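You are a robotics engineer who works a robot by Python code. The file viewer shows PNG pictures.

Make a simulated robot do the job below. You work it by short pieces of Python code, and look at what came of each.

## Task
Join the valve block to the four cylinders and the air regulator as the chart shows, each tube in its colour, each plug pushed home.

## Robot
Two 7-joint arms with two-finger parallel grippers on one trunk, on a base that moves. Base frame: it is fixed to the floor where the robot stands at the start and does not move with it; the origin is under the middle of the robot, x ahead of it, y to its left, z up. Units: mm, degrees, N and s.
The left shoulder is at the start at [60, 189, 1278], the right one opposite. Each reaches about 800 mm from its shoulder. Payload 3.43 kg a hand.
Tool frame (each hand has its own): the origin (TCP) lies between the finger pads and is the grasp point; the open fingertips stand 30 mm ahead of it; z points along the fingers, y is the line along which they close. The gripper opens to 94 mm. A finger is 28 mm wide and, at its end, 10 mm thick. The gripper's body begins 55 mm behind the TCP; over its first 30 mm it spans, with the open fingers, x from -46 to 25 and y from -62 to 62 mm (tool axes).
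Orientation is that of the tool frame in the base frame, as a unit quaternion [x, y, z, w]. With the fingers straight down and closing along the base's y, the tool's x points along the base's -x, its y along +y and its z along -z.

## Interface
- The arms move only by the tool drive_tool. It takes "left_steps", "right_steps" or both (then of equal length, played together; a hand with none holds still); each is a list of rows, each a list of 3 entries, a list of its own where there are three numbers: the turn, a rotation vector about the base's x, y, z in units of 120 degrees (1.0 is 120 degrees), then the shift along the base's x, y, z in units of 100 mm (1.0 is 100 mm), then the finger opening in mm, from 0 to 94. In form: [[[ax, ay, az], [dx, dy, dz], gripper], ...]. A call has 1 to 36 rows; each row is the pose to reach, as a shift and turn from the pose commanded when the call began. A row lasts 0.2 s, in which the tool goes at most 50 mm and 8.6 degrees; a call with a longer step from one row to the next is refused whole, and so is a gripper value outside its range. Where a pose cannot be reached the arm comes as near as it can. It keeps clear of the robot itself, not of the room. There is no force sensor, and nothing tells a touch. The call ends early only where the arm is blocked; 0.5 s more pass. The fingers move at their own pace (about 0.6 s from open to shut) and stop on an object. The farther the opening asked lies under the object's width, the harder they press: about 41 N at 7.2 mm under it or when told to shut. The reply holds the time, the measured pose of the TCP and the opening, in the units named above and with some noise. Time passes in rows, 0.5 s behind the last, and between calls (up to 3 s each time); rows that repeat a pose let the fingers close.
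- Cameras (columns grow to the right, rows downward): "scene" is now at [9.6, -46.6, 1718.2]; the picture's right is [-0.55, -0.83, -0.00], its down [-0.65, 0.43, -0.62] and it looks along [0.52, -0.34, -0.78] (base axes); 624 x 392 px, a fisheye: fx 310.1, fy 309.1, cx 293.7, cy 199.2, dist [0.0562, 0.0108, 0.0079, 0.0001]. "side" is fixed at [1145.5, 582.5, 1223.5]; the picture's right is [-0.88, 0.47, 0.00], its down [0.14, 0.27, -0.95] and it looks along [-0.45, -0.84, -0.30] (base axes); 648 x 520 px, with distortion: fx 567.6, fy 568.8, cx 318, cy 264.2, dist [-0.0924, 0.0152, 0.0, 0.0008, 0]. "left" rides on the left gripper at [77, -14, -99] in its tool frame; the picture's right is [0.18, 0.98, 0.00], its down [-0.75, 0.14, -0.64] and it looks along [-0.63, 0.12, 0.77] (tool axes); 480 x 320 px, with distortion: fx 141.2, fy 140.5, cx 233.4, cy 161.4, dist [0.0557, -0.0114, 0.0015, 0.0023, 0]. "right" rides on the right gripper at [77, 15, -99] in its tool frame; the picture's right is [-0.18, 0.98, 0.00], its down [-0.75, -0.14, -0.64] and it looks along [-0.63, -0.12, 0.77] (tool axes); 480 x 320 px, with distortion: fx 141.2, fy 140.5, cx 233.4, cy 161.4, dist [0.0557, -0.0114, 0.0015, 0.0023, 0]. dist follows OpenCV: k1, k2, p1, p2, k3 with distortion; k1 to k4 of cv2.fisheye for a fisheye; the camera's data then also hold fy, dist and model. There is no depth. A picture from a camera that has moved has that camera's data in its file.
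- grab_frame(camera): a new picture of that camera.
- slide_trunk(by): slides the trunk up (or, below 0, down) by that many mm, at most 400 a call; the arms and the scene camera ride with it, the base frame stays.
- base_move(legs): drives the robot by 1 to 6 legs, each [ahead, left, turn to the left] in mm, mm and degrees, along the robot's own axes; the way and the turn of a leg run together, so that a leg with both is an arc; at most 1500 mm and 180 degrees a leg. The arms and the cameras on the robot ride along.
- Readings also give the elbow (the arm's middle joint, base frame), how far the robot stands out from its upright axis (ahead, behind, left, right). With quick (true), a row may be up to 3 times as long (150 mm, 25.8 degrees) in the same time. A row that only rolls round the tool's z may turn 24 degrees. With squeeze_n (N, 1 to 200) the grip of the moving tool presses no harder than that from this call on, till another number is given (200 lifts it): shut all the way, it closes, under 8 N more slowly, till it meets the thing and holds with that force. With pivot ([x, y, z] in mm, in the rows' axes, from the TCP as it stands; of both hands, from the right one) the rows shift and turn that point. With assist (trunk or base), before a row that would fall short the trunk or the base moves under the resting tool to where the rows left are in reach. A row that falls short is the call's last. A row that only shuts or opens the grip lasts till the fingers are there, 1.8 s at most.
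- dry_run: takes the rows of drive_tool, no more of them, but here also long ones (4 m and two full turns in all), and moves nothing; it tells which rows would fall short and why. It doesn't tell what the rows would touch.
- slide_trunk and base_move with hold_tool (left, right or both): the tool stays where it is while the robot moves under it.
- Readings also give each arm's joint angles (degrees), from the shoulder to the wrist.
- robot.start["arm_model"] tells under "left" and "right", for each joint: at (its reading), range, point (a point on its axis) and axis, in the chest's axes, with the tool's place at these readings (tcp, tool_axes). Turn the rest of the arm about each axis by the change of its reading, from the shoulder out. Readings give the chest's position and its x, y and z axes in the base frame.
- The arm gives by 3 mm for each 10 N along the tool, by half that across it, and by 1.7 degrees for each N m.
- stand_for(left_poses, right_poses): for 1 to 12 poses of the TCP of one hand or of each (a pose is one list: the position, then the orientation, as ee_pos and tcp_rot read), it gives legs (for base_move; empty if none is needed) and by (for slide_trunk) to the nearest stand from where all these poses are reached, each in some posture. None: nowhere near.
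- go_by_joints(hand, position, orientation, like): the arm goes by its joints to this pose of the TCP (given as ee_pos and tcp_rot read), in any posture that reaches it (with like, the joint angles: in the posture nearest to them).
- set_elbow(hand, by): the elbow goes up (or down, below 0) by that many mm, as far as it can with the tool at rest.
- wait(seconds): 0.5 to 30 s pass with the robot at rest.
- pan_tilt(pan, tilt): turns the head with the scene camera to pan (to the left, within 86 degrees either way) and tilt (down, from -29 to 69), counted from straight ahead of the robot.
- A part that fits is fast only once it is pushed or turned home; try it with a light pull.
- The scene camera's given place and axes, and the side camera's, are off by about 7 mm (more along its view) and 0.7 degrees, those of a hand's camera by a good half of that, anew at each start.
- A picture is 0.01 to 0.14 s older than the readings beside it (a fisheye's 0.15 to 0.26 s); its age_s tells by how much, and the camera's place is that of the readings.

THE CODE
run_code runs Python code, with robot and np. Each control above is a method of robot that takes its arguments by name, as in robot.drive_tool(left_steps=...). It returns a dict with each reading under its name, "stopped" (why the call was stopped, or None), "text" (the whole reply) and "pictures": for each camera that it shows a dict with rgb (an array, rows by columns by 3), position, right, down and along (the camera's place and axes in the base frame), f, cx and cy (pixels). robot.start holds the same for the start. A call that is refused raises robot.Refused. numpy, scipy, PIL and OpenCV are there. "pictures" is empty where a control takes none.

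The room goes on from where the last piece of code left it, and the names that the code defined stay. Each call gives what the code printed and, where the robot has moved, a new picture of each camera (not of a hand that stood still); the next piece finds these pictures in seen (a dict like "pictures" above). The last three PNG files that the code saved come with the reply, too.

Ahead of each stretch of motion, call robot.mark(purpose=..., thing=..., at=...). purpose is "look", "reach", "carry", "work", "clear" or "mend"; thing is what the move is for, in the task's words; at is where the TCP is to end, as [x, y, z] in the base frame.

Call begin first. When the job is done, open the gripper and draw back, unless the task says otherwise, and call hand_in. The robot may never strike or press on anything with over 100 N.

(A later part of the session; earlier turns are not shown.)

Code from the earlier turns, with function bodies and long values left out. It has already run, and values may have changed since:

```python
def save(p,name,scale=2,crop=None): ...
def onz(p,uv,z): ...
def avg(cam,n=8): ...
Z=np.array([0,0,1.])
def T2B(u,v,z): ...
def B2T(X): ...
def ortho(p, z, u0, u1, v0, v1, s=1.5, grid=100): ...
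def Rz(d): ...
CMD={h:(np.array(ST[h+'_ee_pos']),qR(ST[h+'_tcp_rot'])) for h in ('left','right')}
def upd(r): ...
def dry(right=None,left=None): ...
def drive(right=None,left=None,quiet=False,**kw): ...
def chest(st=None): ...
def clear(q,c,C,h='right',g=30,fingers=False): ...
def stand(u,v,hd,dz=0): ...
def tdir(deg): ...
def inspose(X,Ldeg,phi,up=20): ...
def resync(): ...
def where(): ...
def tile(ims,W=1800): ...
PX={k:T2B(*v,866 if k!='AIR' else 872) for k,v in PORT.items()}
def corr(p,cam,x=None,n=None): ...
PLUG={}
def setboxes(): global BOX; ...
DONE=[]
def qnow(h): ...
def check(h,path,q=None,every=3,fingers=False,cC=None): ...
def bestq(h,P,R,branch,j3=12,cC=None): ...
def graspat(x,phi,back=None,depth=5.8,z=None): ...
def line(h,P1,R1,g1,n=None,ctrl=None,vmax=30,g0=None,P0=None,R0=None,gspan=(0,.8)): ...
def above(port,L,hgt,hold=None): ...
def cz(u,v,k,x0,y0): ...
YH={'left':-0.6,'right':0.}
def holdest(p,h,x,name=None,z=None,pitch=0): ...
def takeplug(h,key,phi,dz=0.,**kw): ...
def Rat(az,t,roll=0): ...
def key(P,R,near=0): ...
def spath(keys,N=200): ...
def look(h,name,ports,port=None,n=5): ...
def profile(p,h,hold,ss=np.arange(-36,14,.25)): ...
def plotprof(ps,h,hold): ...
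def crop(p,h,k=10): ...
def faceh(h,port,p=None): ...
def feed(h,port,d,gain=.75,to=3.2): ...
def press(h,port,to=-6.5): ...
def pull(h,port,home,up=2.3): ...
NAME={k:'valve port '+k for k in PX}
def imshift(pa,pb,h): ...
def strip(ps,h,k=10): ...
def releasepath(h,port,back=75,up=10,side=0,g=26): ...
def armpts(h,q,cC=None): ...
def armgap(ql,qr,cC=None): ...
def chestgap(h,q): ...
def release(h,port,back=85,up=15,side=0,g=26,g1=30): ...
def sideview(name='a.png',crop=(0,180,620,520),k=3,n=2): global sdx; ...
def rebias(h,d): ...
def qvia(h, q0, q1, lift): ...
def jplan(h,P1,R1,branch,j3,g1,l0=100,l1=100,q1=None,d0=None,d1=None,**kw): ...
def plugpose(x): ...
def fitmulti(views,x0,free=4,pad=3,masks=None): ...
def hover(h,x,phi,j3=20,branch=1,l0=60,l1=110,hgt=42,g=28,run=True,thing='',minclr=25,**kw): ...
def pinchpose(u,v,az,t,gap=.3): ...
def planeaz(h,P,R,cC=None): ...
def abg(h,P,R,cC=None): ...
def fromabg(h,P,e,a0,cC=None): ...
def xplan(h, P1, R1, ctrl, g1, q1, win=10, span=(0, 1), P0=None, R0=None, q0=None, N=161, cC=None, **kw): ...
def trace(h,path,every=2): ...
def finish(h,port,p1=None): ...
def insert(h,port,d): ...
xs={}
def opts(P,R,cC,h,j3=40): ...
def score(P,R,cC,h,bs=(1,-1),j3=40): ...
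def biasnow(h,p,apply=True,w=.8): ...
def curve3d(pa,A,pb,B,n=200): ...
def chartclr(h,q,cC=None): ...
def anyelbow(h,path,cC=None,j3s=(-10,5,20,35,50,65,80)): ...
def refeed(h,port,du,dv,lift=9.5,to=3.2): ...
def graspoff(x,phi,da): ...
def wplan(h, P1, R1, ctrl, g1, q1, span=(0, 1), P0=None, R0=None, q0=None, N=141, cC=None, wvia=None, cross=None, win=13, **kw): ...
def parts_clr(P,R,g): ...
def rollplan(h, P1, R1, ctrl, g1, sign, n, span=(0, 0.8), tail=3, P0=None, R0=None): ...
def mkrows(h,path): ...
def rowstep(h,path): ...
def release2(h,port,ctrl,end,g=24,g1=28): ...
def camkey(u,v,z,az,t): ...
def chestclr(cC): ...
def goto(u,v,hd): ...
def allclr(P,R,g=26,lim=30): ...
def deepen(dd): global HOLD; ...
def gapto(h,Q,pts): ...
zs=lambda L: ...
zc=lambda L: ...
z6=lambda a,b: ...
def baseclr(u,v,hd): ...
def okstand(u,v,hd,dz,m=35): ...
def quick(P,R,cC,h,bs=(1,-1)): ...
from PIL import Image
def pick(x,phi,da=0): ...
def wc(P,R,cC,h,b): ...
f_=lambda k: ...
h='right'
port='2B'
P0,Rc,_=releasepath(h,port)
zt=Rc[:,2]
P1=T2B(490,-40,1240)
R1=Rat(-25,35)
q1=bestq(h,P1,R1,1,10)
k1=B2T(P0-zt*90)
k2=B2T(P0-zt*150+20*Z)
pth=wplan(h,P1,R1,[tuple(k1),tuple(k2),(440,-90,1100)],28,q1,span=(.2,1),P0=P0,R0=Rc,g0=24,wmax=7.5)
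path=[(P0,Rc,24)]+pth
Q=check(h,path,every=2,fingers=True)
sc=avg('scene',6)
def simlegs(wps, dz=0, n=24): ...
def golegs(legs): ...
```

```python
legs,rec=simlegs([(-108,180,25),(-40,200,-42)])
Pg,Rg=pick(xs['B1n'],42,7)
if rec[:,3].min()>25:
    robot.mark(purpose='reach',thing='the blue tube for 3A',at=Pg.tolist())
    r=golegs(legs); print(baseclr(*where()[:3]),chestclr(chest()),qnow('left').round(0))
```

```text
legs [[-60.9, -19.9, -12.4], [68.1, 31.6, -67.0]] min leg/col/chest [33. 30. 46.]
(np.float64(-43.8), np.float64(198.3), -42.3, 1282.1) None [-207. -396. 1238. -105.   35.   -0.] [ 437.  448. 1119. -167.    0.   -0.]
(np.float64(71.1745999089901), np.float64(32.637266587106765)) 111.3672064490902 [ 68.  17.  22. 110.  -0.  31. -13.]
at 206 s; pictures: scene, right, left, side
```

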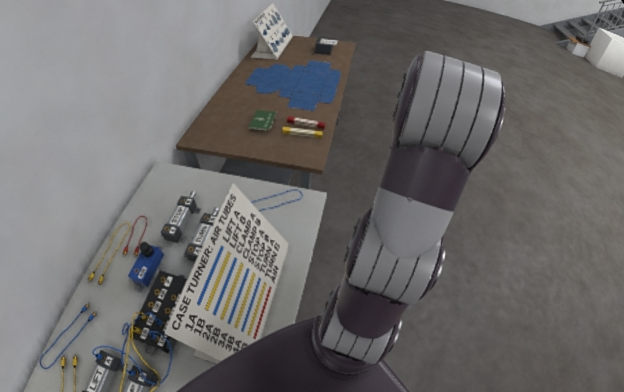

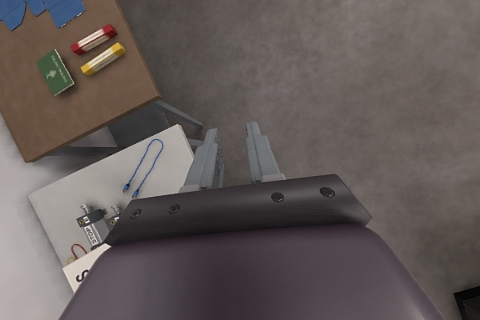

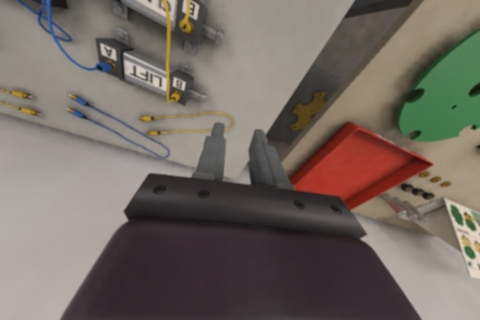

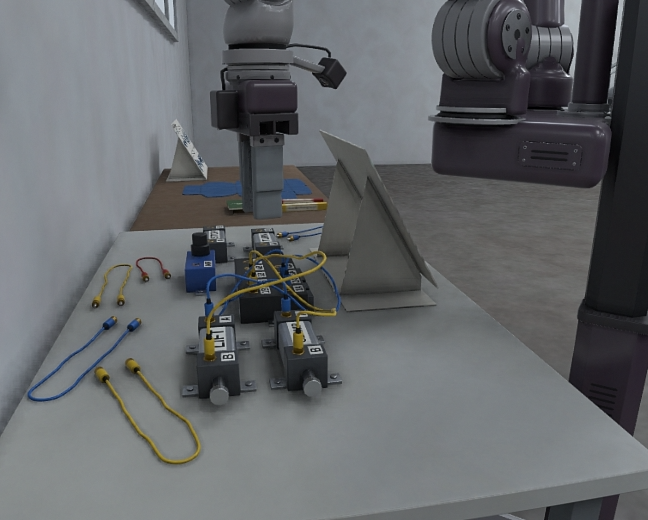

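```python
h='left'; DZ=-140
x=xs['B1n']; phi=42; da=6
Pg,Rg=pick(x,phi,da); Ph=Pg+45*Z-6*tdir(x[2]+da)
cL=(chest()[0]+DZ*Z,chest()[1])
print('pick',quick(Pg,Rg,cL,h,(-1,)),'3A',quick(*inspose(PX['3A'],-5,phi,0),cL,h,(-1,)),chestclr(cL))
P1=Ph-DZ*Z; q1=bestq(h,P1,Rg,-1,12); print(q1.round(0))
for kw in (dict(cross=-35),dict(cross=-15),dict(cross=-60)):
    path=wplan(h,P1,Rg,[(470,380,1130),(560,230,1110)],26,q1,wmax=7.6,**kw); print(kw,len(path),rowstep(h,path))
path=wplan(h,P1,Rg,[(470,380,1130),(560,230,1110)],26,q1,wmax=7.6,cross=-35)
Q=check(h,path,every=3,fingers=True); print(dry(left=path)['text'] if len(path)<=36 else 'long',min(chestgap(h,q) for q in Q))
```

```text
pick (np.float64(29.01233358657032), array([  39. ,   88.2,  -10. ,   54.5, -128. ,  -68.6, -128.9])) 3A (np.float64(25.340500714907648), array([   4. ,   74. ,  -10. ,   77.4, -157.7,  -76.5,   20.8])) 53.23458740101067
[  40.   72.   12.   45. -129.  -71. -126.]
{'cross': -35} 41 8.30849780205237
{'cross': -15} 40 8.156864228509141
{'cross': -60} 42 8.957788967466472
0 [ 438.  447. 1119.] [ 67  17  22 110  -2  31 -13] e 0.000 clr 203 plugCB
3 [ 443.  436. 1120.] [ 62  15  22 112 -13  29 -18] e 0.000 clr 200 plugLB
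6 [ 450.  423. 1121.] [ 57  13  24 114 -24  25 -25] e 0.000 clr 196 plugLB
9 [ 461.  402. 1122.] [ 54  11  25 117 -32  18 -35] e 0.000 clr 189 plugLB
12 [ 481.  366. 1120.] [ 53  14  20 126 -32  -1 -51] e 0.000 clr 179 plugLB
15 [ 506.  324. 1114.] [ 52  15  24 126 -37 -19 -61] e 0.000 clr 169 plugLB
18 [ 530.  285. 1106.] [ 51  19  27 121 -45 -32 -73] e 0.000 clr 167 plugLB
21 [ 552.  250. 1096.] [ 51  26  29 114 -56 -43 -84] e 0.000 clr 160 plugLA
24 [ 572.  221. 1086.] [ 52  34  29 104 -68 -52 -93] e 0.000 clr 143 wall
27 [ 588.  196. 1076.] [  51   43   27   93  -81  -58 -101] e 0.000 clr 116 wall
30 [ 603.  175. 1066.] [  50   52   23   81  -93  -63 -108] e 0.000 clr 99 wall
33 [ 615.  157. 1056.] [  47   60   19   70 -105  -67 -115] e 0.000 clr 76 wall
36 [ 627.  141. 1047.] [  44   66   14   59 -117  -69 -121] e 0.000 clr 52 wall
39 [ 637.  127. 1037.] [  40   72    9   49 -128  -71 -126] e 0.000 clr 33 wall
40 [ 639.  125. 1036.] [  40   73    9   48 -129  -71 -126] e 0.000 clr 30 wall
rows 41 min clr 30 wall at 40 max e 0.000 max dq [2. 3. 4. 4. 4. 8. 6.] steps 17.2 7.4
long 171.26050331426387
at 206 s; pictures: none, as the robot has not moved
```

```python
Pm=T2B(560,250,1160); Rm=path[21][1]; qm=bestq(h,Pm,Rm,-1,24); print(qm.round(0))
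pa=wplan(h,Pm,Rm,[(470,380,1150)],26,qm,wmax=7.6,cross=-30)
Q=check(h,pa,every=4,fingers=True); t=dry(left=pa)['text']; print(t,rowstep(h,pa),min(chestgap(h,q) for q in Q))
print('after slide',clear(Q[-1],*cL,h,26,True))
if t.startswith('every') and rowstep(h,pa)<8.55:
    robot.mark(purpose='reach',thing='the blue tube for 3A',at=Pg.tolist())
    drive(left=pa); r=robot.slide_trunk(by=DZ); upd(r); resync(); print(where(),r['stopped'],key(*CMD[h]).round(0),chestclr(chest()))
    sideview('a.png',(0,60,620,520),2,3); p=avg(h,4); save(p,'b.png',2)
```

```text
[ 51.  17.  24. 116. -67. -38. -69.]
0 [ 438.  446. 1120.] [ 67  16  22 111  -2  31 -13] e 0.000 clr 203 plugCB
4 [ 447.  430. 1126.] [ 60  13  23 114 -17  26 -19] e 0.000 clr 203 plugLB
8 [ 462.  402. 1136.] [ 55   8  25 119 -29  16 -29] e 0.000 clr 202 plugLB
12 [ 494.  349. 1148.] [ 53   3  29 125 -32 -11 -43] e 0.000 clr 203 plugLB
16 [ 526.  300. 1155.] [ 52   5  32 122 -45 -26 -55] e 0.000 clr 187 wall
20 [ 553.  260. 1159.] [ 51  12  31 115 -63 -35 -64] e 0.000 clr 160 wall
22 [ 560.  250. 1160.] [ 51  14  30 113 -69 -37 -67] e 0.000 clr 155 wall
rows 23 min clr 155 wall at 22 max e 0.000 max dq [2. 2. 3. 3. 5. 7. 4.] steps 17.7 7.3
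every row is in reach 7.470940357575523 171.03229964606527
after slide (np.float64(94.93903975252057), 'plugLA')
left T [ 559.1  251.2 1159.3] err(uvz) [-0.93, 1.24, -0.7] ang 0.22 w 25.8 q [51.6, 16.6, 25.5, 115.7, -67.8, -37.8, -68.7] chest z 1284.4
(np.float64(-43.8), np.float64(198.3), -42.3, 1143.5) None [ 559.  253. 1020.   42.    7.  -50.] 54.02134384310297
at 214 s; pictures: scene, right, left, side, a.png, b.png
```

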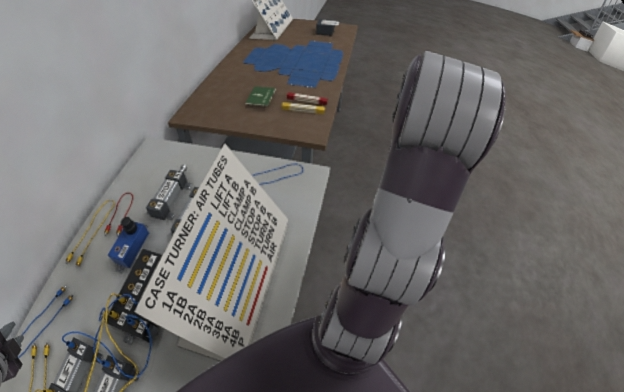

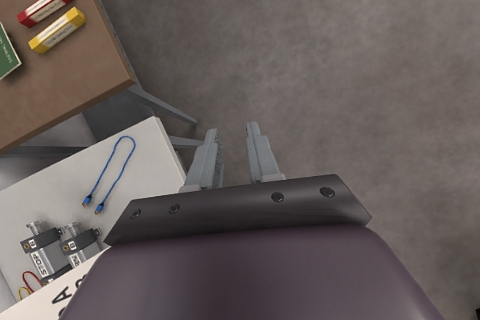

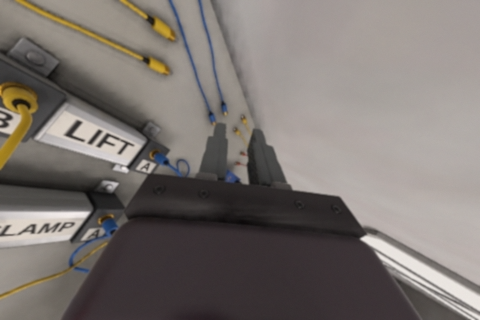

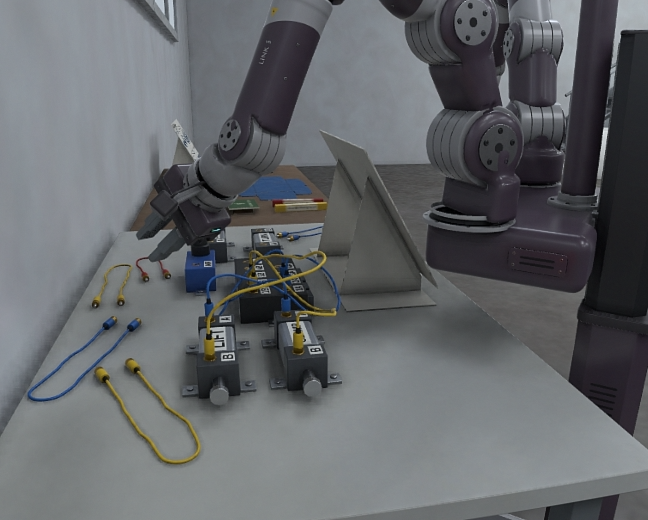

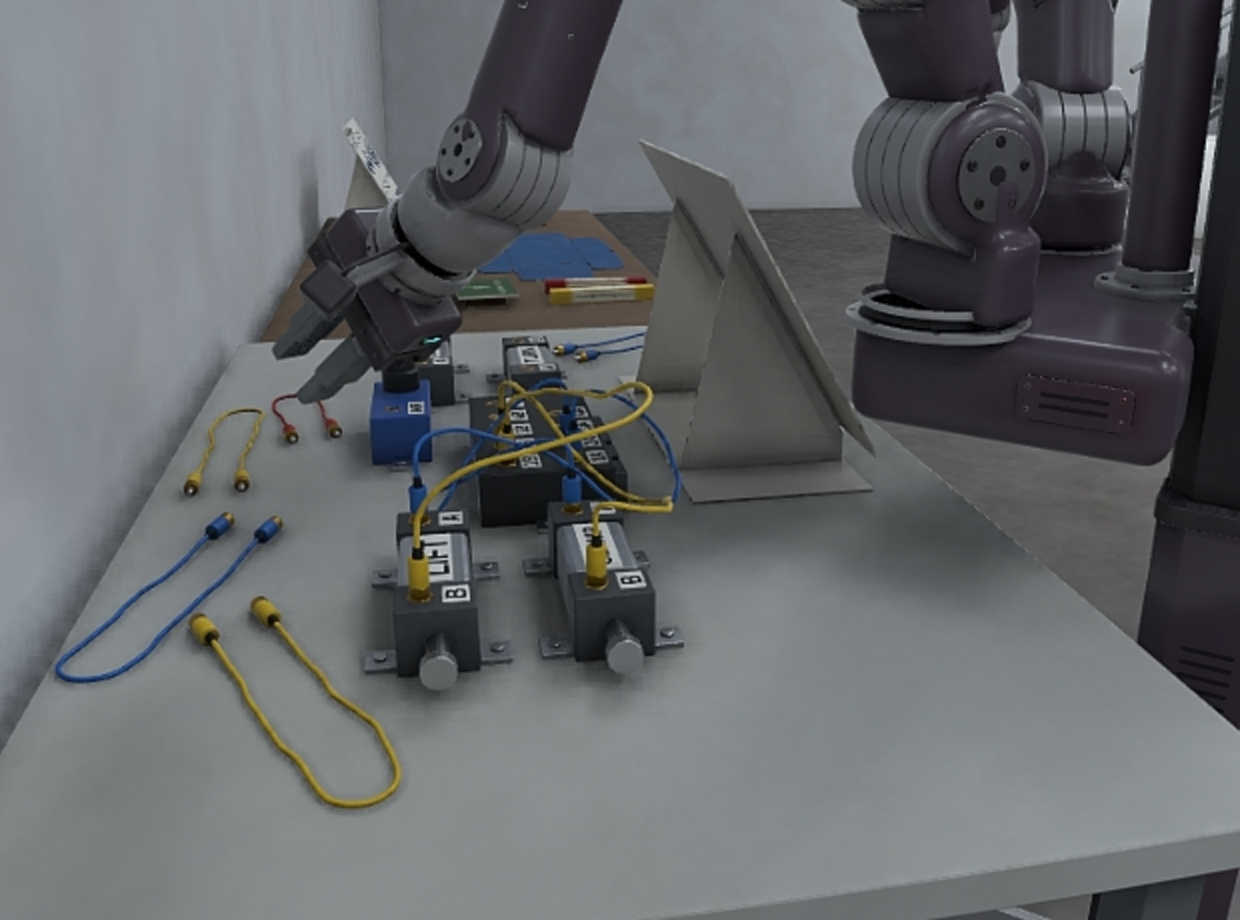

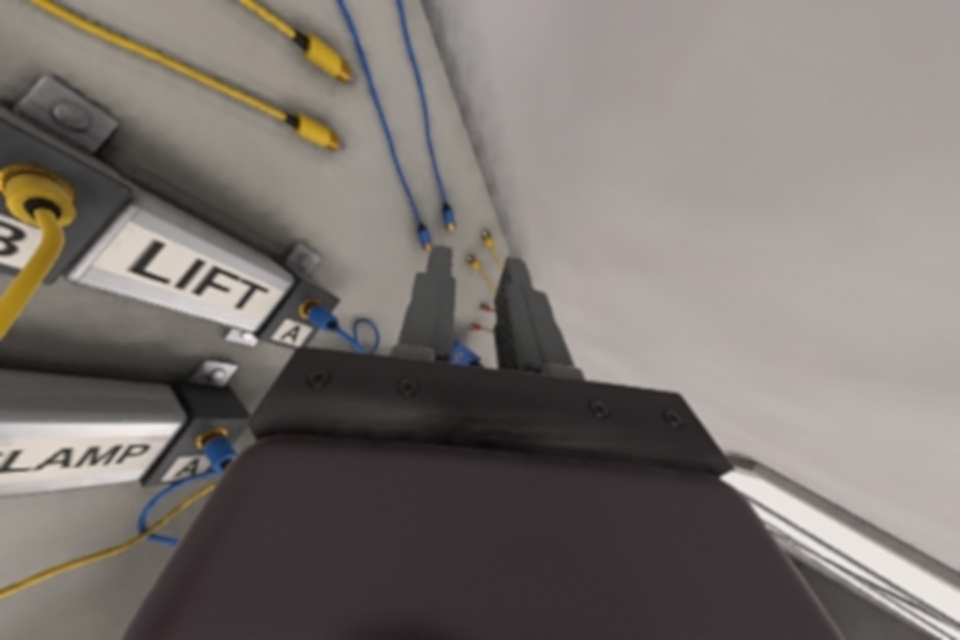

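```python
sdx=avg('side',4)
for k in ('Y2n','Y2f','B1n'):
    xx,pics=fitmulti([('a','left',p),('b','side',sdx)],xs[k],3); print(k,(xx-xs[k]).round(1))
biasnow(h,p)
q1=bestq(h,Ph,Rg,-1,12)
pb=wplan(h,Ph,Rg,[(600,190,1000),(638,135,950)],24,q1,wmax=7.5,span=(0,.9))
full=pb+line(h,Pg,Rg,24,n=3,P0=Ph,R0=Rg,g0=24)
Q=check(h,full,every=3,fingers=True); t=dry(left=full)['text']; print(t,rowstep(h,pb),min(chestgap(h,q) for q in Q)); anyelbow(h,pb[-3:])
```

```text
fit [622.9, 242.2, -63.7, 0.0, 0.0] rms 1.09
Y2n [-1.3  0.8 -0.2  0.   0. ]
fit [664.1, 262.3, -63.8, 0.0, 0.0] rms 1.08
Y2f [-0.9  0.3 -0.   0.   0. ]
fit [628.7, 87.3, -108.1, 0.0, 0.0] rms 0.91
B1n [0.6 0.9 0.9 0.  0. ]
bias cam [-0.56, -0.12, 2.03] meas [0.0, 0.0, 0.0] ang 0.10 0.00
0 [ 562.  248. 1019.] [ 51  19  24 116 -68 -38 -70] e 0.000 clr 95 plugLA
3 [ 582.  218. 1006.] [ 49  26  23 107 -78 -43 -78] e 0.000 clr 94 plugLB
6 [597. 195. 992.] [ 48  34  22  98 -89 -49 -88] e 0.000 clr 99 plugLB
9 [609. 176. 977.] [ 47  42  20  88 -99 -54 -97] e 0.000 clr 90 wall
12 [619. 161. 962.] [  46   50   17   78 -108  -60 -106] e 0.000 clr 75 wall
15 [628. 146. 945.] [  44   58   14   67 -118  -65 -115] e 0.000 clr 56 wall
18 [636. 133. 921.] [  41   67    9   55 -127  -70 -124] e 0.000 clr 38 wall
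21 [638. 124. 885.] [  39   75    8   48 -129  -70 -127] e 0.000 clr 30 wall
23 [637. 119. 851.] [  39   81    7   43 -129  -70 -127] e 0.000 clr 0 table
rows 24 min clr 0 table at 23 max e 0.000 max dq [1. 4. 2. 4. 4. 2. 3.] steps 22.7 7.1
every row is in reach 7.071976905748832 168.02685880318558
chart/wall clr by elbow {-10: 23, 5: 23, 20: 23, 35: 23, 50: 28}
at 214 s; pictures: scene, side
```

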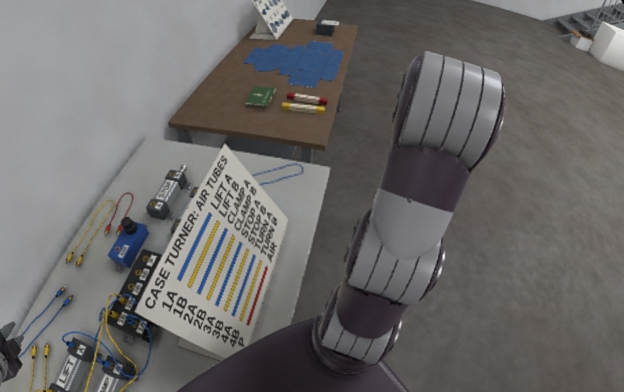

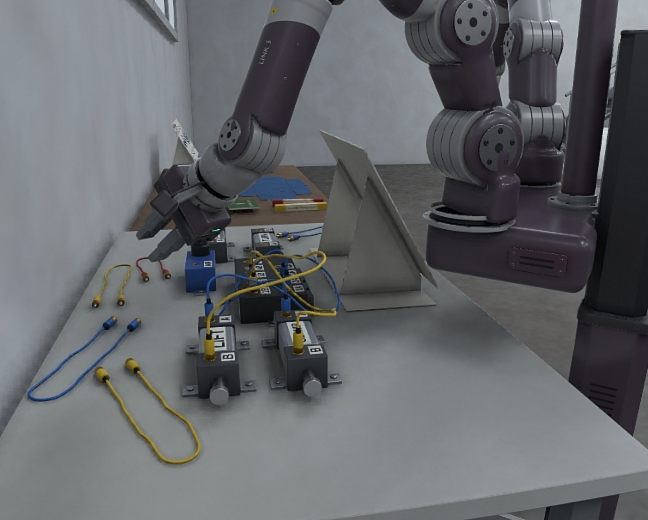

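```python
sd0=sdx
drive(left=pb); p=avg(h,5); sideview('a.png',(0,100,420,450),3,3)
x,pics=fitmulti([('a','left',p)],xs['B1n'],3); x2,pics2=fitmulti([('a','left',p),('b','side',sd0)],xs['B1n'],3); biasnow(h,p,apply=False)
save(p,'b.png',2); Image.fromarray(tile(pics2)).save('c.png')
```

```text
left T [640.1 123.4 895.1] err(uvz) [1.58, -1.62, -0.89] ang 0.40 w 24.9 q [39.5, 72.5, 9.0, 48.2, -129.4, -70.6, -126.7] chest z 1144.4
fit [627.4, 86.8, -108.5, 0.0, 0.0] rms 1.02
fit [628.0, 86.6, -108.0, 0.0, 0.0] rms 1.06
bias cam [0.14, -1.72, 0.29] meas [1.58, -1.62, -0.89] ang 0.28 0.40
at 219 s; pictures: scene, left, side, a.png, b.png, c.png
```

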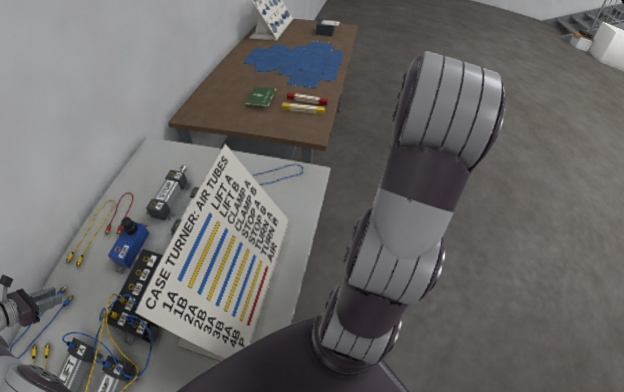

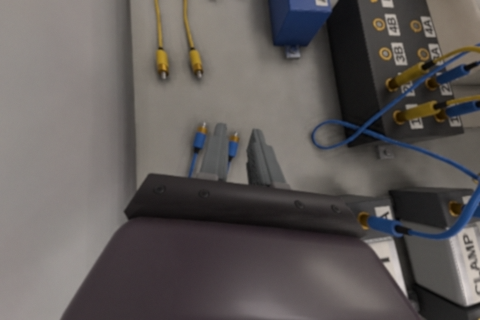

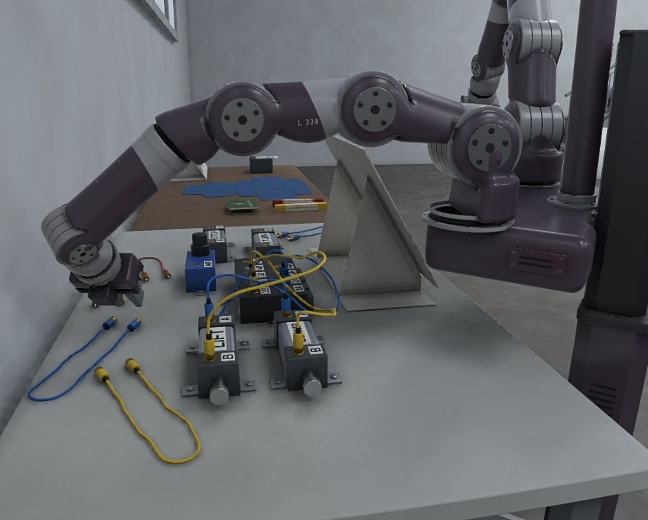

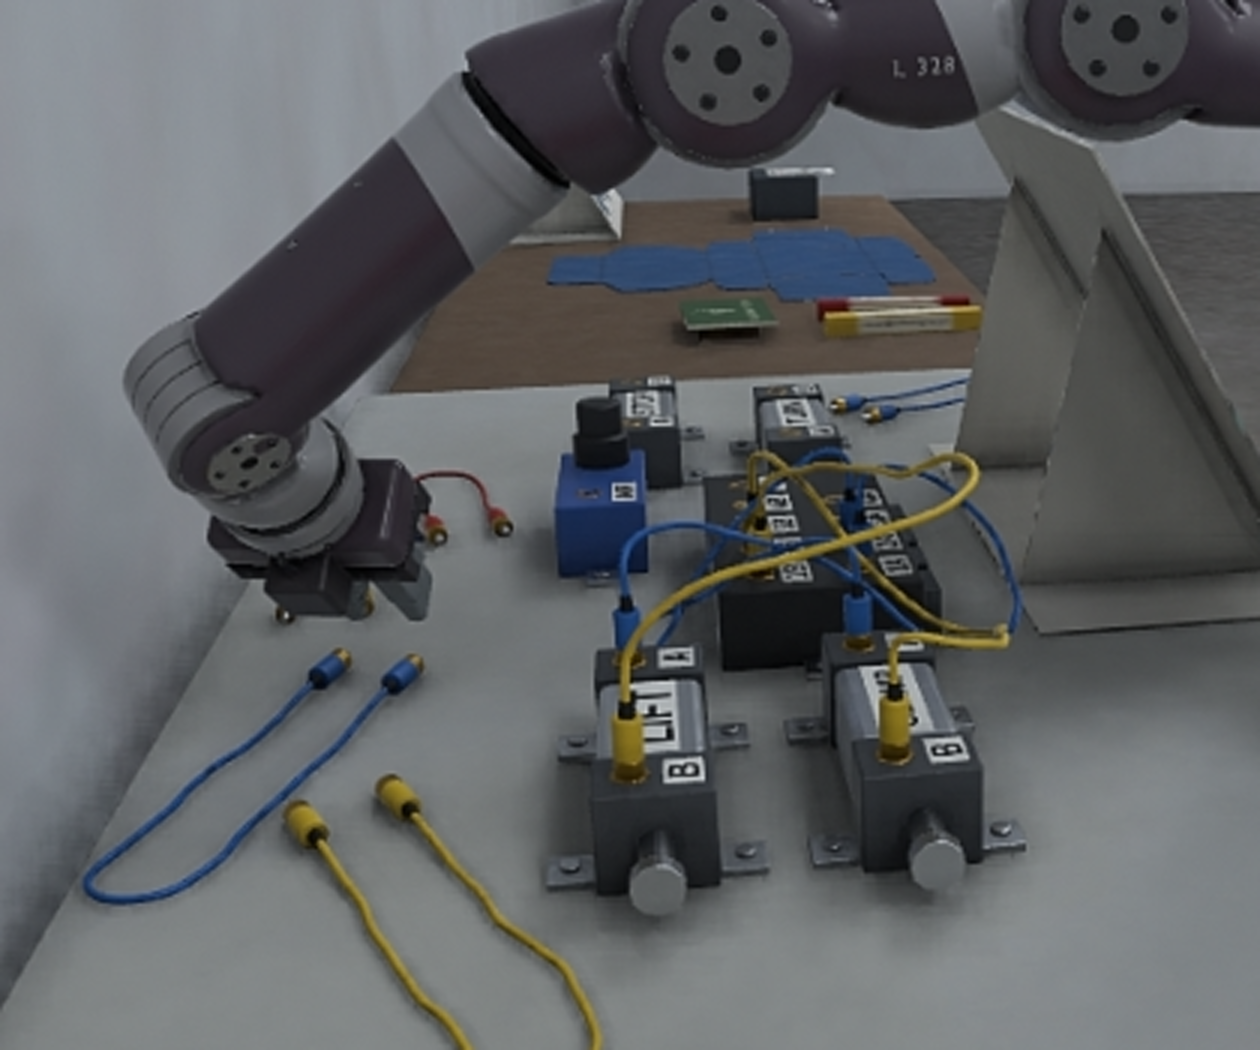

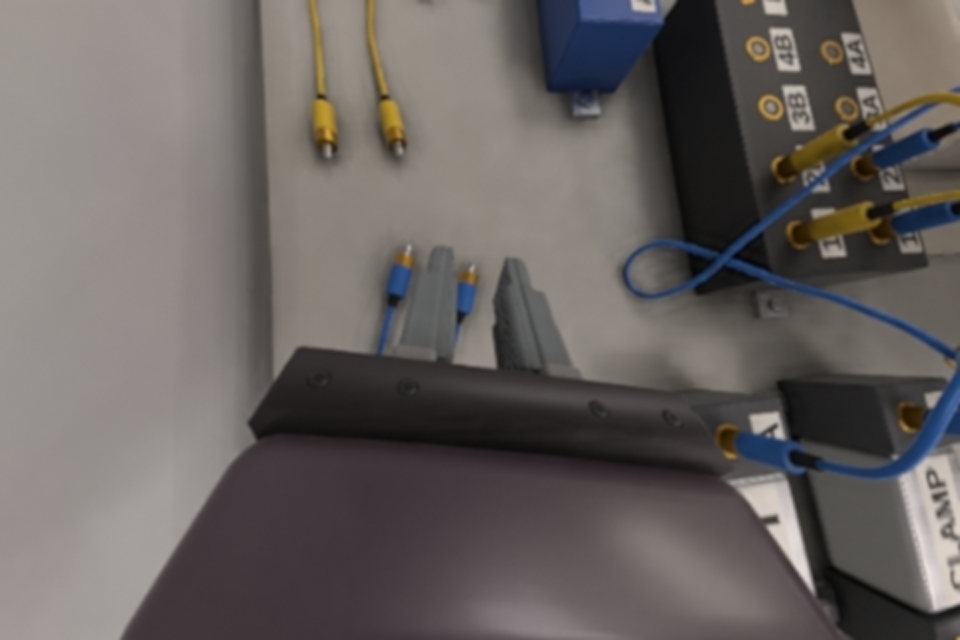

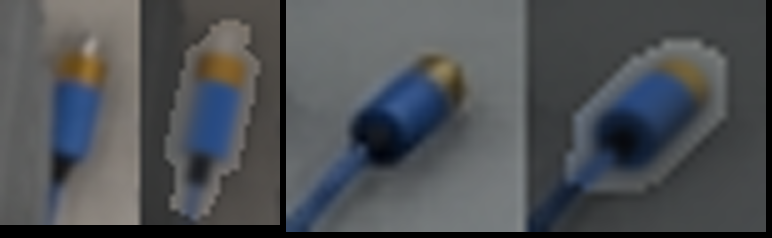

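```python
x=np.array([627.8,86.7,-108.3,0,0]); biasnow(h,p); xo=graspoff(x,42,6)
robot.mark(purpose='reach',thing='the blue tube for 3A',at=graspat(xo,42)[0].tolist())
PLUG['tmp']=xo; p=takeplug(h,'tmp',42); del PLUG['tmp']
HOLD,pic=holdest(p,h,xo); print(HOLD,YH); Image.fromarray(pic).save('c.png'); save(p,'b.png',4,(170,80,310,200))
```

```text
bias cam [0.14, -1.72, 0.29] meas [1.58, -1.62, -0.89] ang 0.28 0.40
left T [637.1 119.3 849.4] err(uvz) [0.6, -0.32, -1.59] ang 0.48 w 12.4 q [39.3, 78.9, 9.1, 44.2, -127.7, -68.5, -128.4] chest z 1144.4
from table: face [5.19, 0.87, 41.54] phi 41.8 yaw 0.4 depth 6.4 foot s -21.2 front corner s -2.9
in hand face [4.95, -0.37, 41.27] phi 41.8 yaw 0.0 depth 6.4 foot s -20.8 front corner s -2.6 x [-0.36, -0.37] e 3.9
(array([ 4.9, -0.6, 41.3]), array([0.7, 0. , 0.7])) {'left': -0.6, 'right': -0.4654372163647231}
at 220 s; pictures: scene, left, side, c.png, b.png
```

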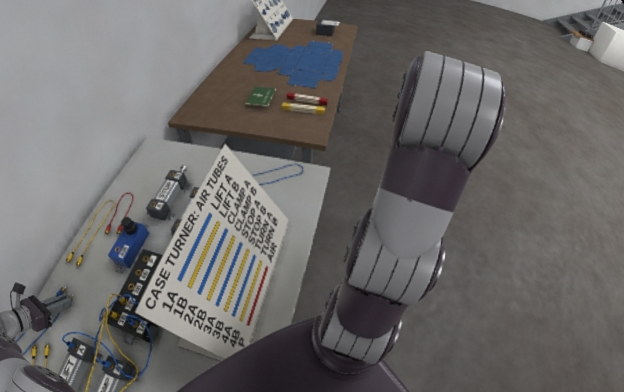

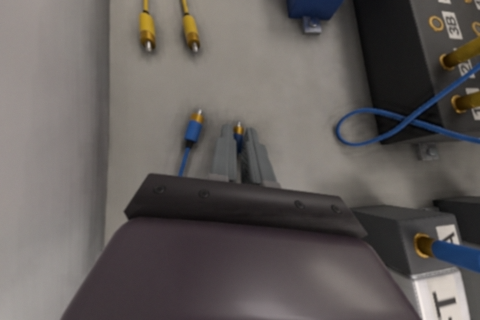

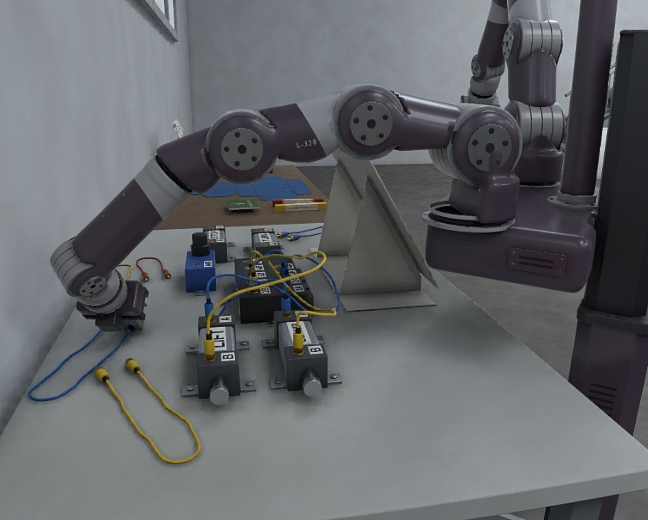

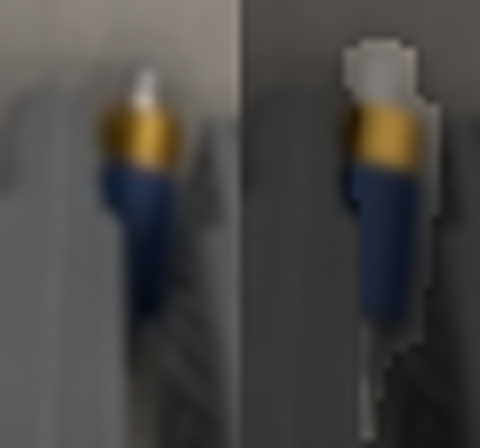

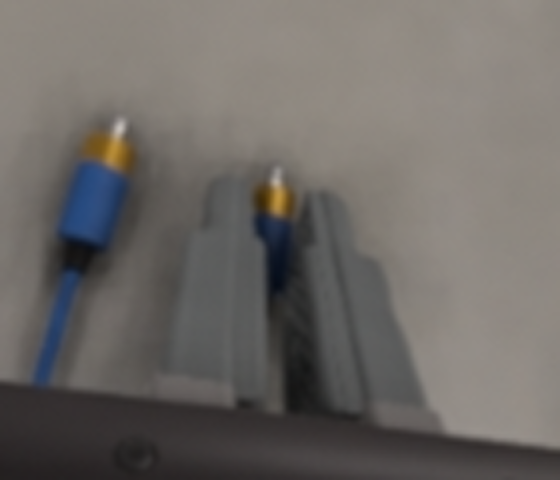

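```python
L=-5; P1,R1=above(T2B(385,5,1060),L,0); q1=bestq(h,P1,R1,-1,12); print(q1.round(0),quick(P1,R1,chest(),h,(-1,)))
path=wplan(h,P1,R1,[(640,125,1060),(620,110,1150),(480,50,1130)],0,q1,span=(.12,1),wmax=7.6,g0=0)
Q=check(h,path,every=3,fingers=True); t=dry(left=path)['text']; print(t,rowstep(h,path),min(chestgap(h,q) for q in Q)); trace(h,path,3); anyelbow(h,path)
```

```text
[   6.   42.   12.   60. -159. -102.   29.] (np.float64(21.733338214078685), array([   5.7,   35.7,   30. ,   44.4, -158.6, -106. ,   31. ]))
0 [637. 120. 865.] [  39   77   10   46 -128  -69 -128] e 0.000 clr 15 table
3 [632. 119. 980.] [  39   58   11   59 -129  -70 -121] e 0.000 clr 40 wall
6 [ 609.  108. 1064.] [  36   48    7   64 -135  -76  -92] e 0.000 clr 54 wall
9 [ 580.   94. 1099.] [  33   45    4   66 -140  -82  -65] e 0.000 clr 65 wall
12 [ 547.   77. 1115.] [  29   44    2   67 -145  -87  -40] e 0.000 clr 78 wall
15 [ 509.   58. 1119.] [  23   43    1   68 -150  -91  -17] e 0.000 clr 94 wall
18 [ 465.   36. 1114.] [  16   44    0   68 -155  -96    6] e 0.000 clr 118 wall
21 [ 416.    7. 1098.] [   7   47    0   68 -159 -101   27] e 0.000 clr 133 chart
22 [ 409.    2. 1094.] [   6   48    0   67 -159 -101   29] e 0.000 clr 131 chart
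rows 23 min clr 15 table at 0 max e 0.000 max dq [ 3.  7.  1.  5.  2.  2. 10.] steps 41.2 7.1
every row is in reach 7.560740570375155 174.32078879576898
0 [630.  87. 841.] [-102.   48.    0.] | 3 [627.  86. 956.] [-100.   47.   -1.] | 6 [ 603.   77. 1037.] [-87.  41. -18.] | 9 [ 572.   66. 1069.] [-71.  28. -32.] | 12 [ 535.   54. 1082.] [-48.   6. -38.] | 15 [ 493.   41. 1085.] [-25. -17. -34.] | 18 [ 445.   27. 1079.] [-10. -33. -20.] | 21 [ 392.    8. 1063.] [ -5. -41.  -2.] | 22 [ 385.    5. 1060.] [ -5. -42.   0.] | 
chart/wall clr by elbow {-10: 26, 5: 26, 20: 26, 35: 26, 50: 29}
at 220 s; pictures: scene, side
```

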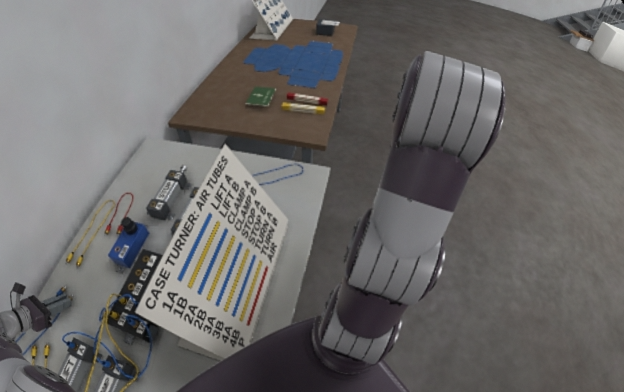

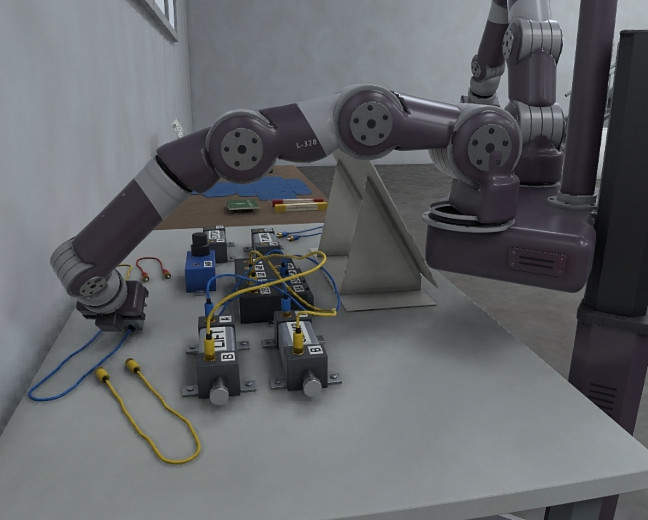

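```python
robot.mark(purpose='carry',thing='the blue tube to 3A',at=above('3A',L,0)[0].tolist())
drive(left=path); p=avg(h,3); sideview('a.png',(0,100,420,450),3,3); save(p,'b.png',2)
```

```text
left T [ 410.3    0.9 1094.9] err(uvz) [1.57, -1.44, 0.85] ang 0.36 w 12.4 q [5.8, 47.2, 1.8, 65.9, -159.2, -101.9, 29.1] chest z 1143.0
at 225 s; pictures: scene, left, side, a.png, b.png
```

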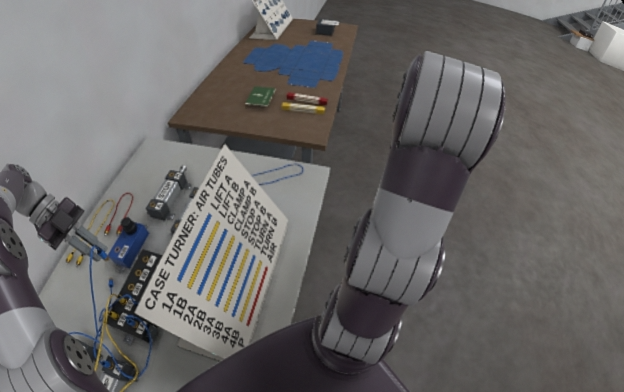

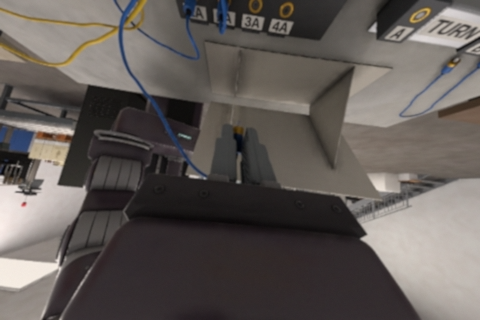

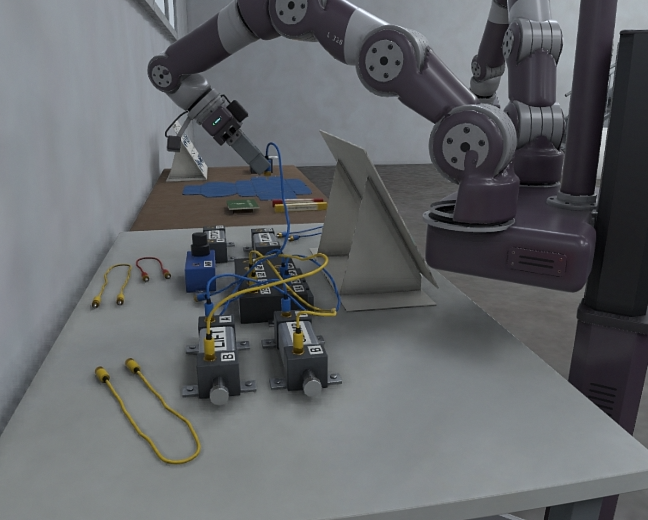

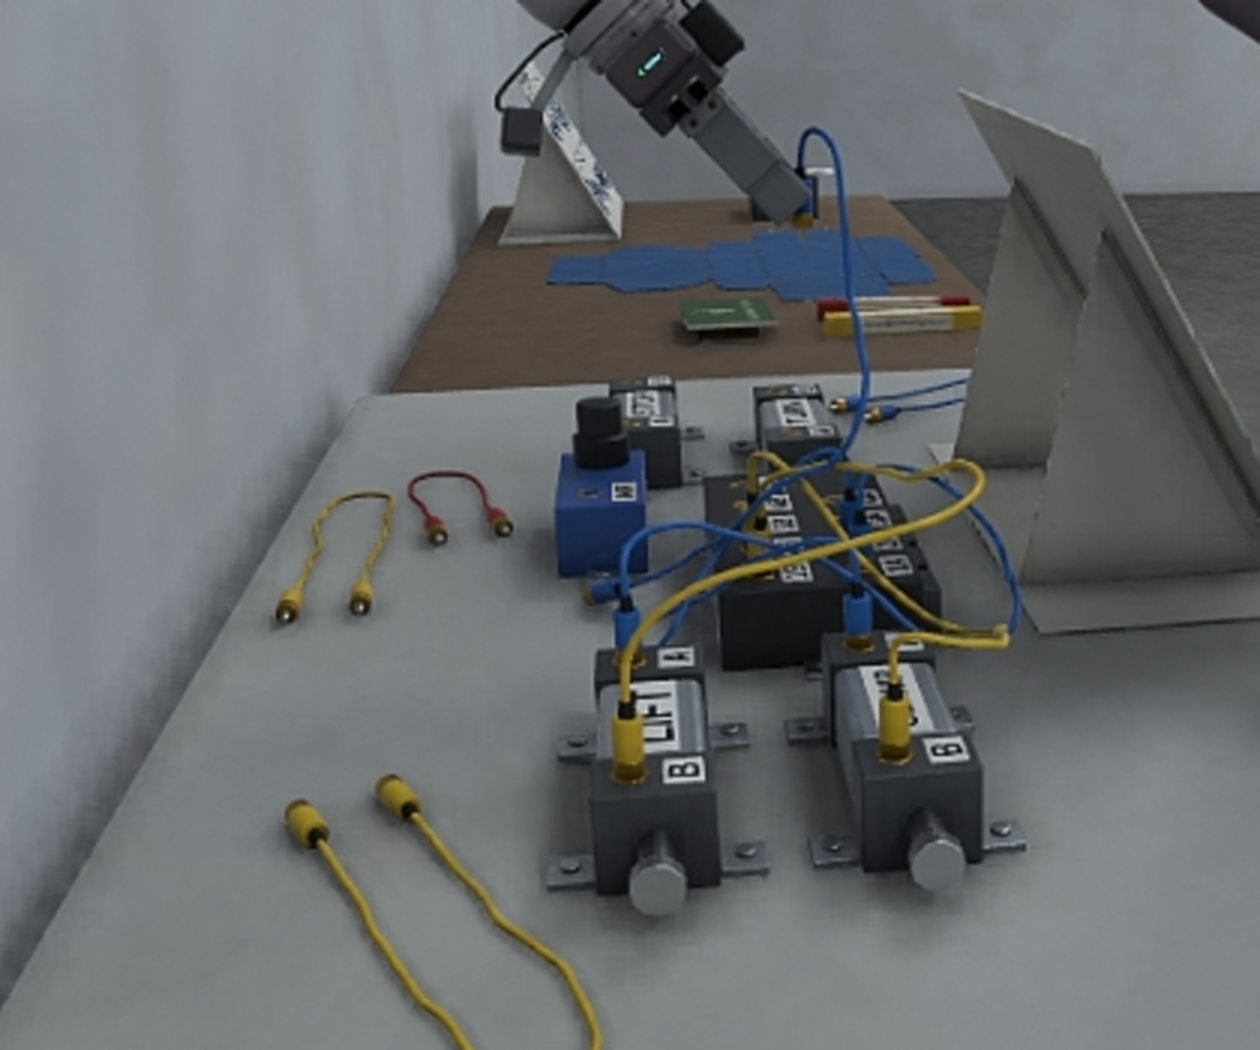

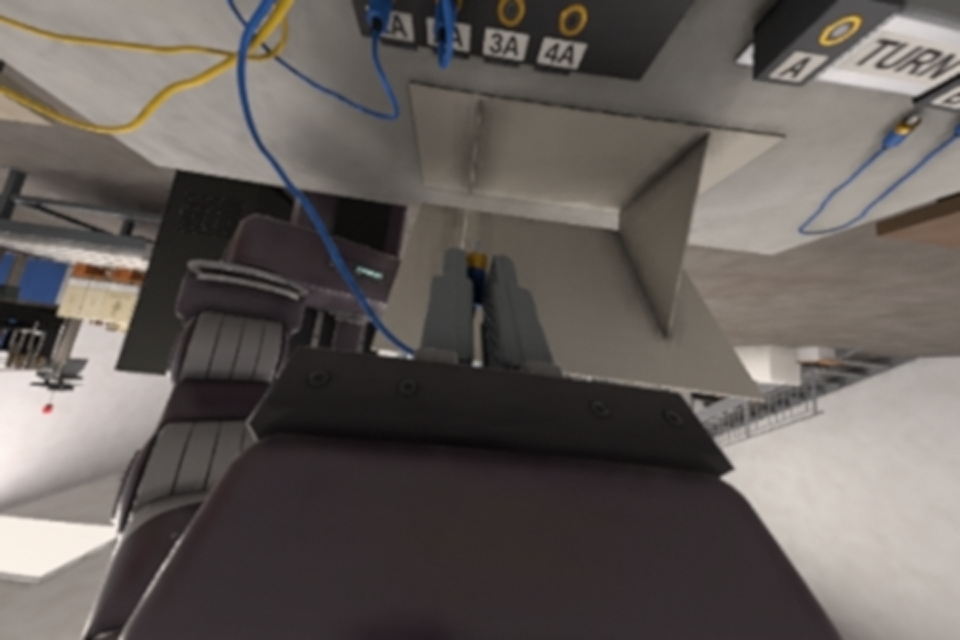

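```python
sc=avg('scene',8); save(sc,'a.png',7,(40,215,190,392)); sdx=avg('side',8); save(sdx,'b.png',7,(170,215,350,345))
cs=corr(sdx,'side'); cc=corr(sc,'scene')
print(B2T(onz(cs,[(196,298),(207,295)],826.7)).round(0)); print(B2T(onz(cc,[(112,280),(110,290)],826.7)).round(0))
```

```text
[[529. -10. 827.]
 [508. -23. 827.]]
[[522.  -9. 827.]
 [511.  21. 827.]]
at 225 s; pictures: a.png, b.png
```

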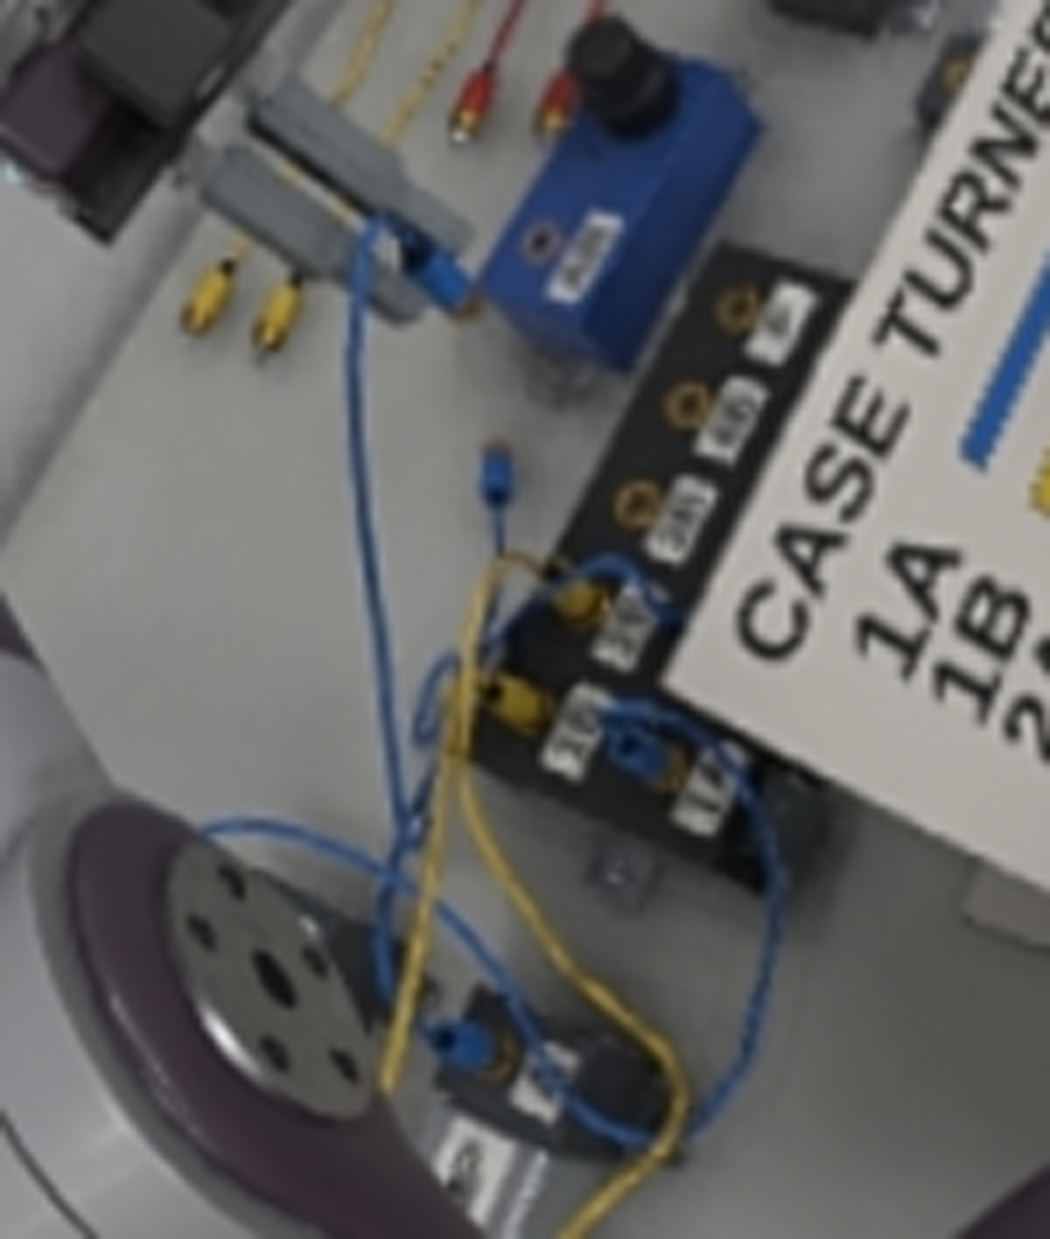

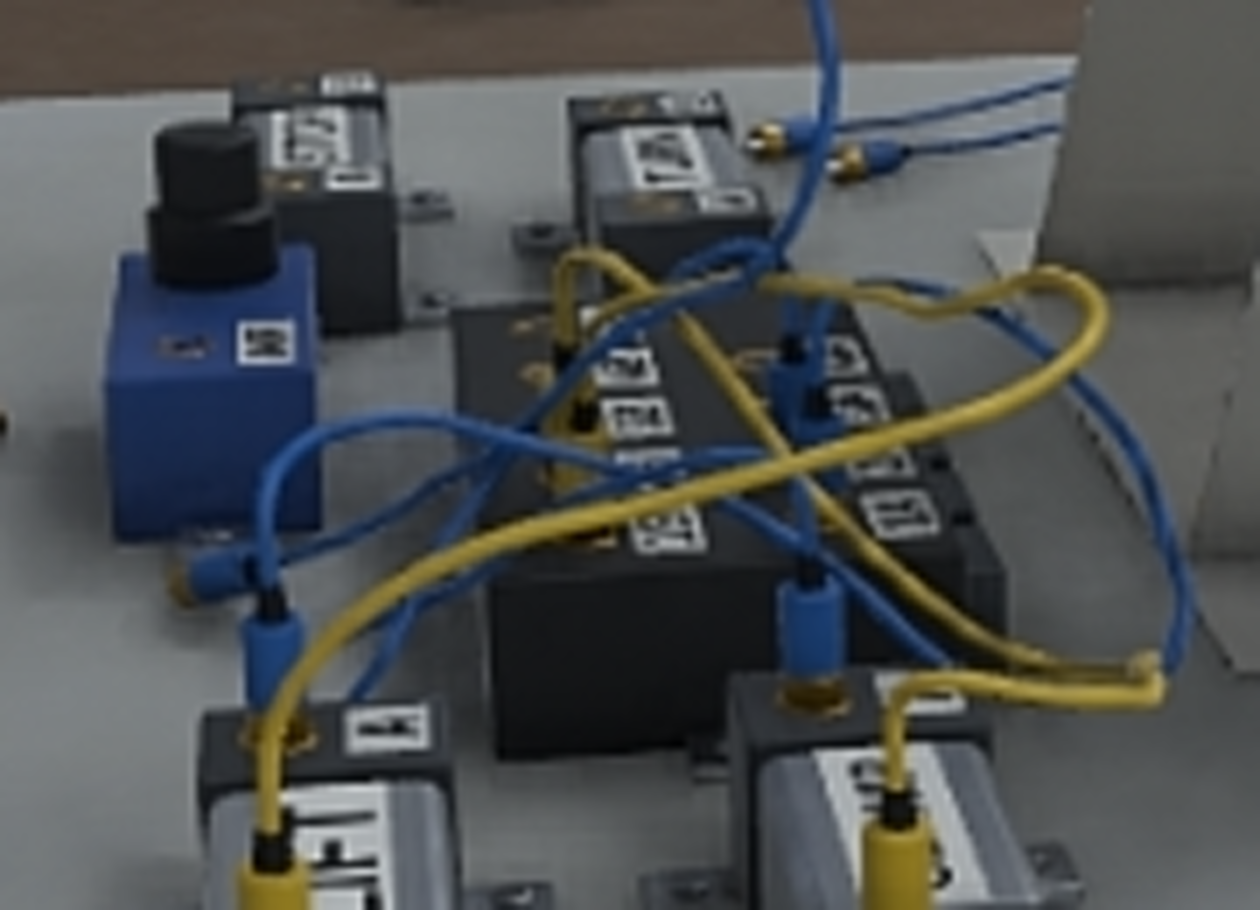

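```python
A=[cz(u,v,7,40,215) for u,v in ((372,228),(355,330),(360,480),(377,620),(393,760),(405,840),(425,815),(455,735),(492,630),(500,540))]
B=[cz(u,v,3,0,100) for u,v in ((815,130),(838,165),(846,260),(862,350))]+[cz(u,v,7,170,215) for u,v in ((830,50),(820,160),(782,255),(750,285),(650,315),(560,390),(480,455),(380,510),(280,560))]
print(curve3d(cc,A,cs,B).round(0))
# yellow 1B tube
A=[cz(u,v,7,40,215) for u,v in ((470,690),(455,740),(430,870),(410,980),(388,1085))]
B=[cz(u,v,7,170,215) for u,v in ((583,350),(620,305),(700,285),(800,283),(930,305),(1050,270),(1100,310),(1030,390),(800,465))]
print(curve3d(cc,A,cs,B).round(0))
```

```text
[[ 378.   11. 1120.    2.]
 [ 372.   38. 1112.   -0.]
 [ 369.   71. 1083.   -1.]
 [ 370.  101. 1045.   -0.]
 [ 367.  134. 1011.   -0.]
 [ 392.  153.  952.    1.]
 [ 392.  143.  948.    0.]
 [ 403.  114.  937.    1.]
 [ 441.   69.  892.    0.]
 [ 484.   30.  856.    1.]]
[[407.  97. 935.  -0.]
 [399. 115. 942.  -0.]
 [377. 158. 954.  -1.]
 [363. 192. 960.  -1.]
 [371. 226. 935.   0.]]
at 225 s; pictures: none, as the robot has not moved
```

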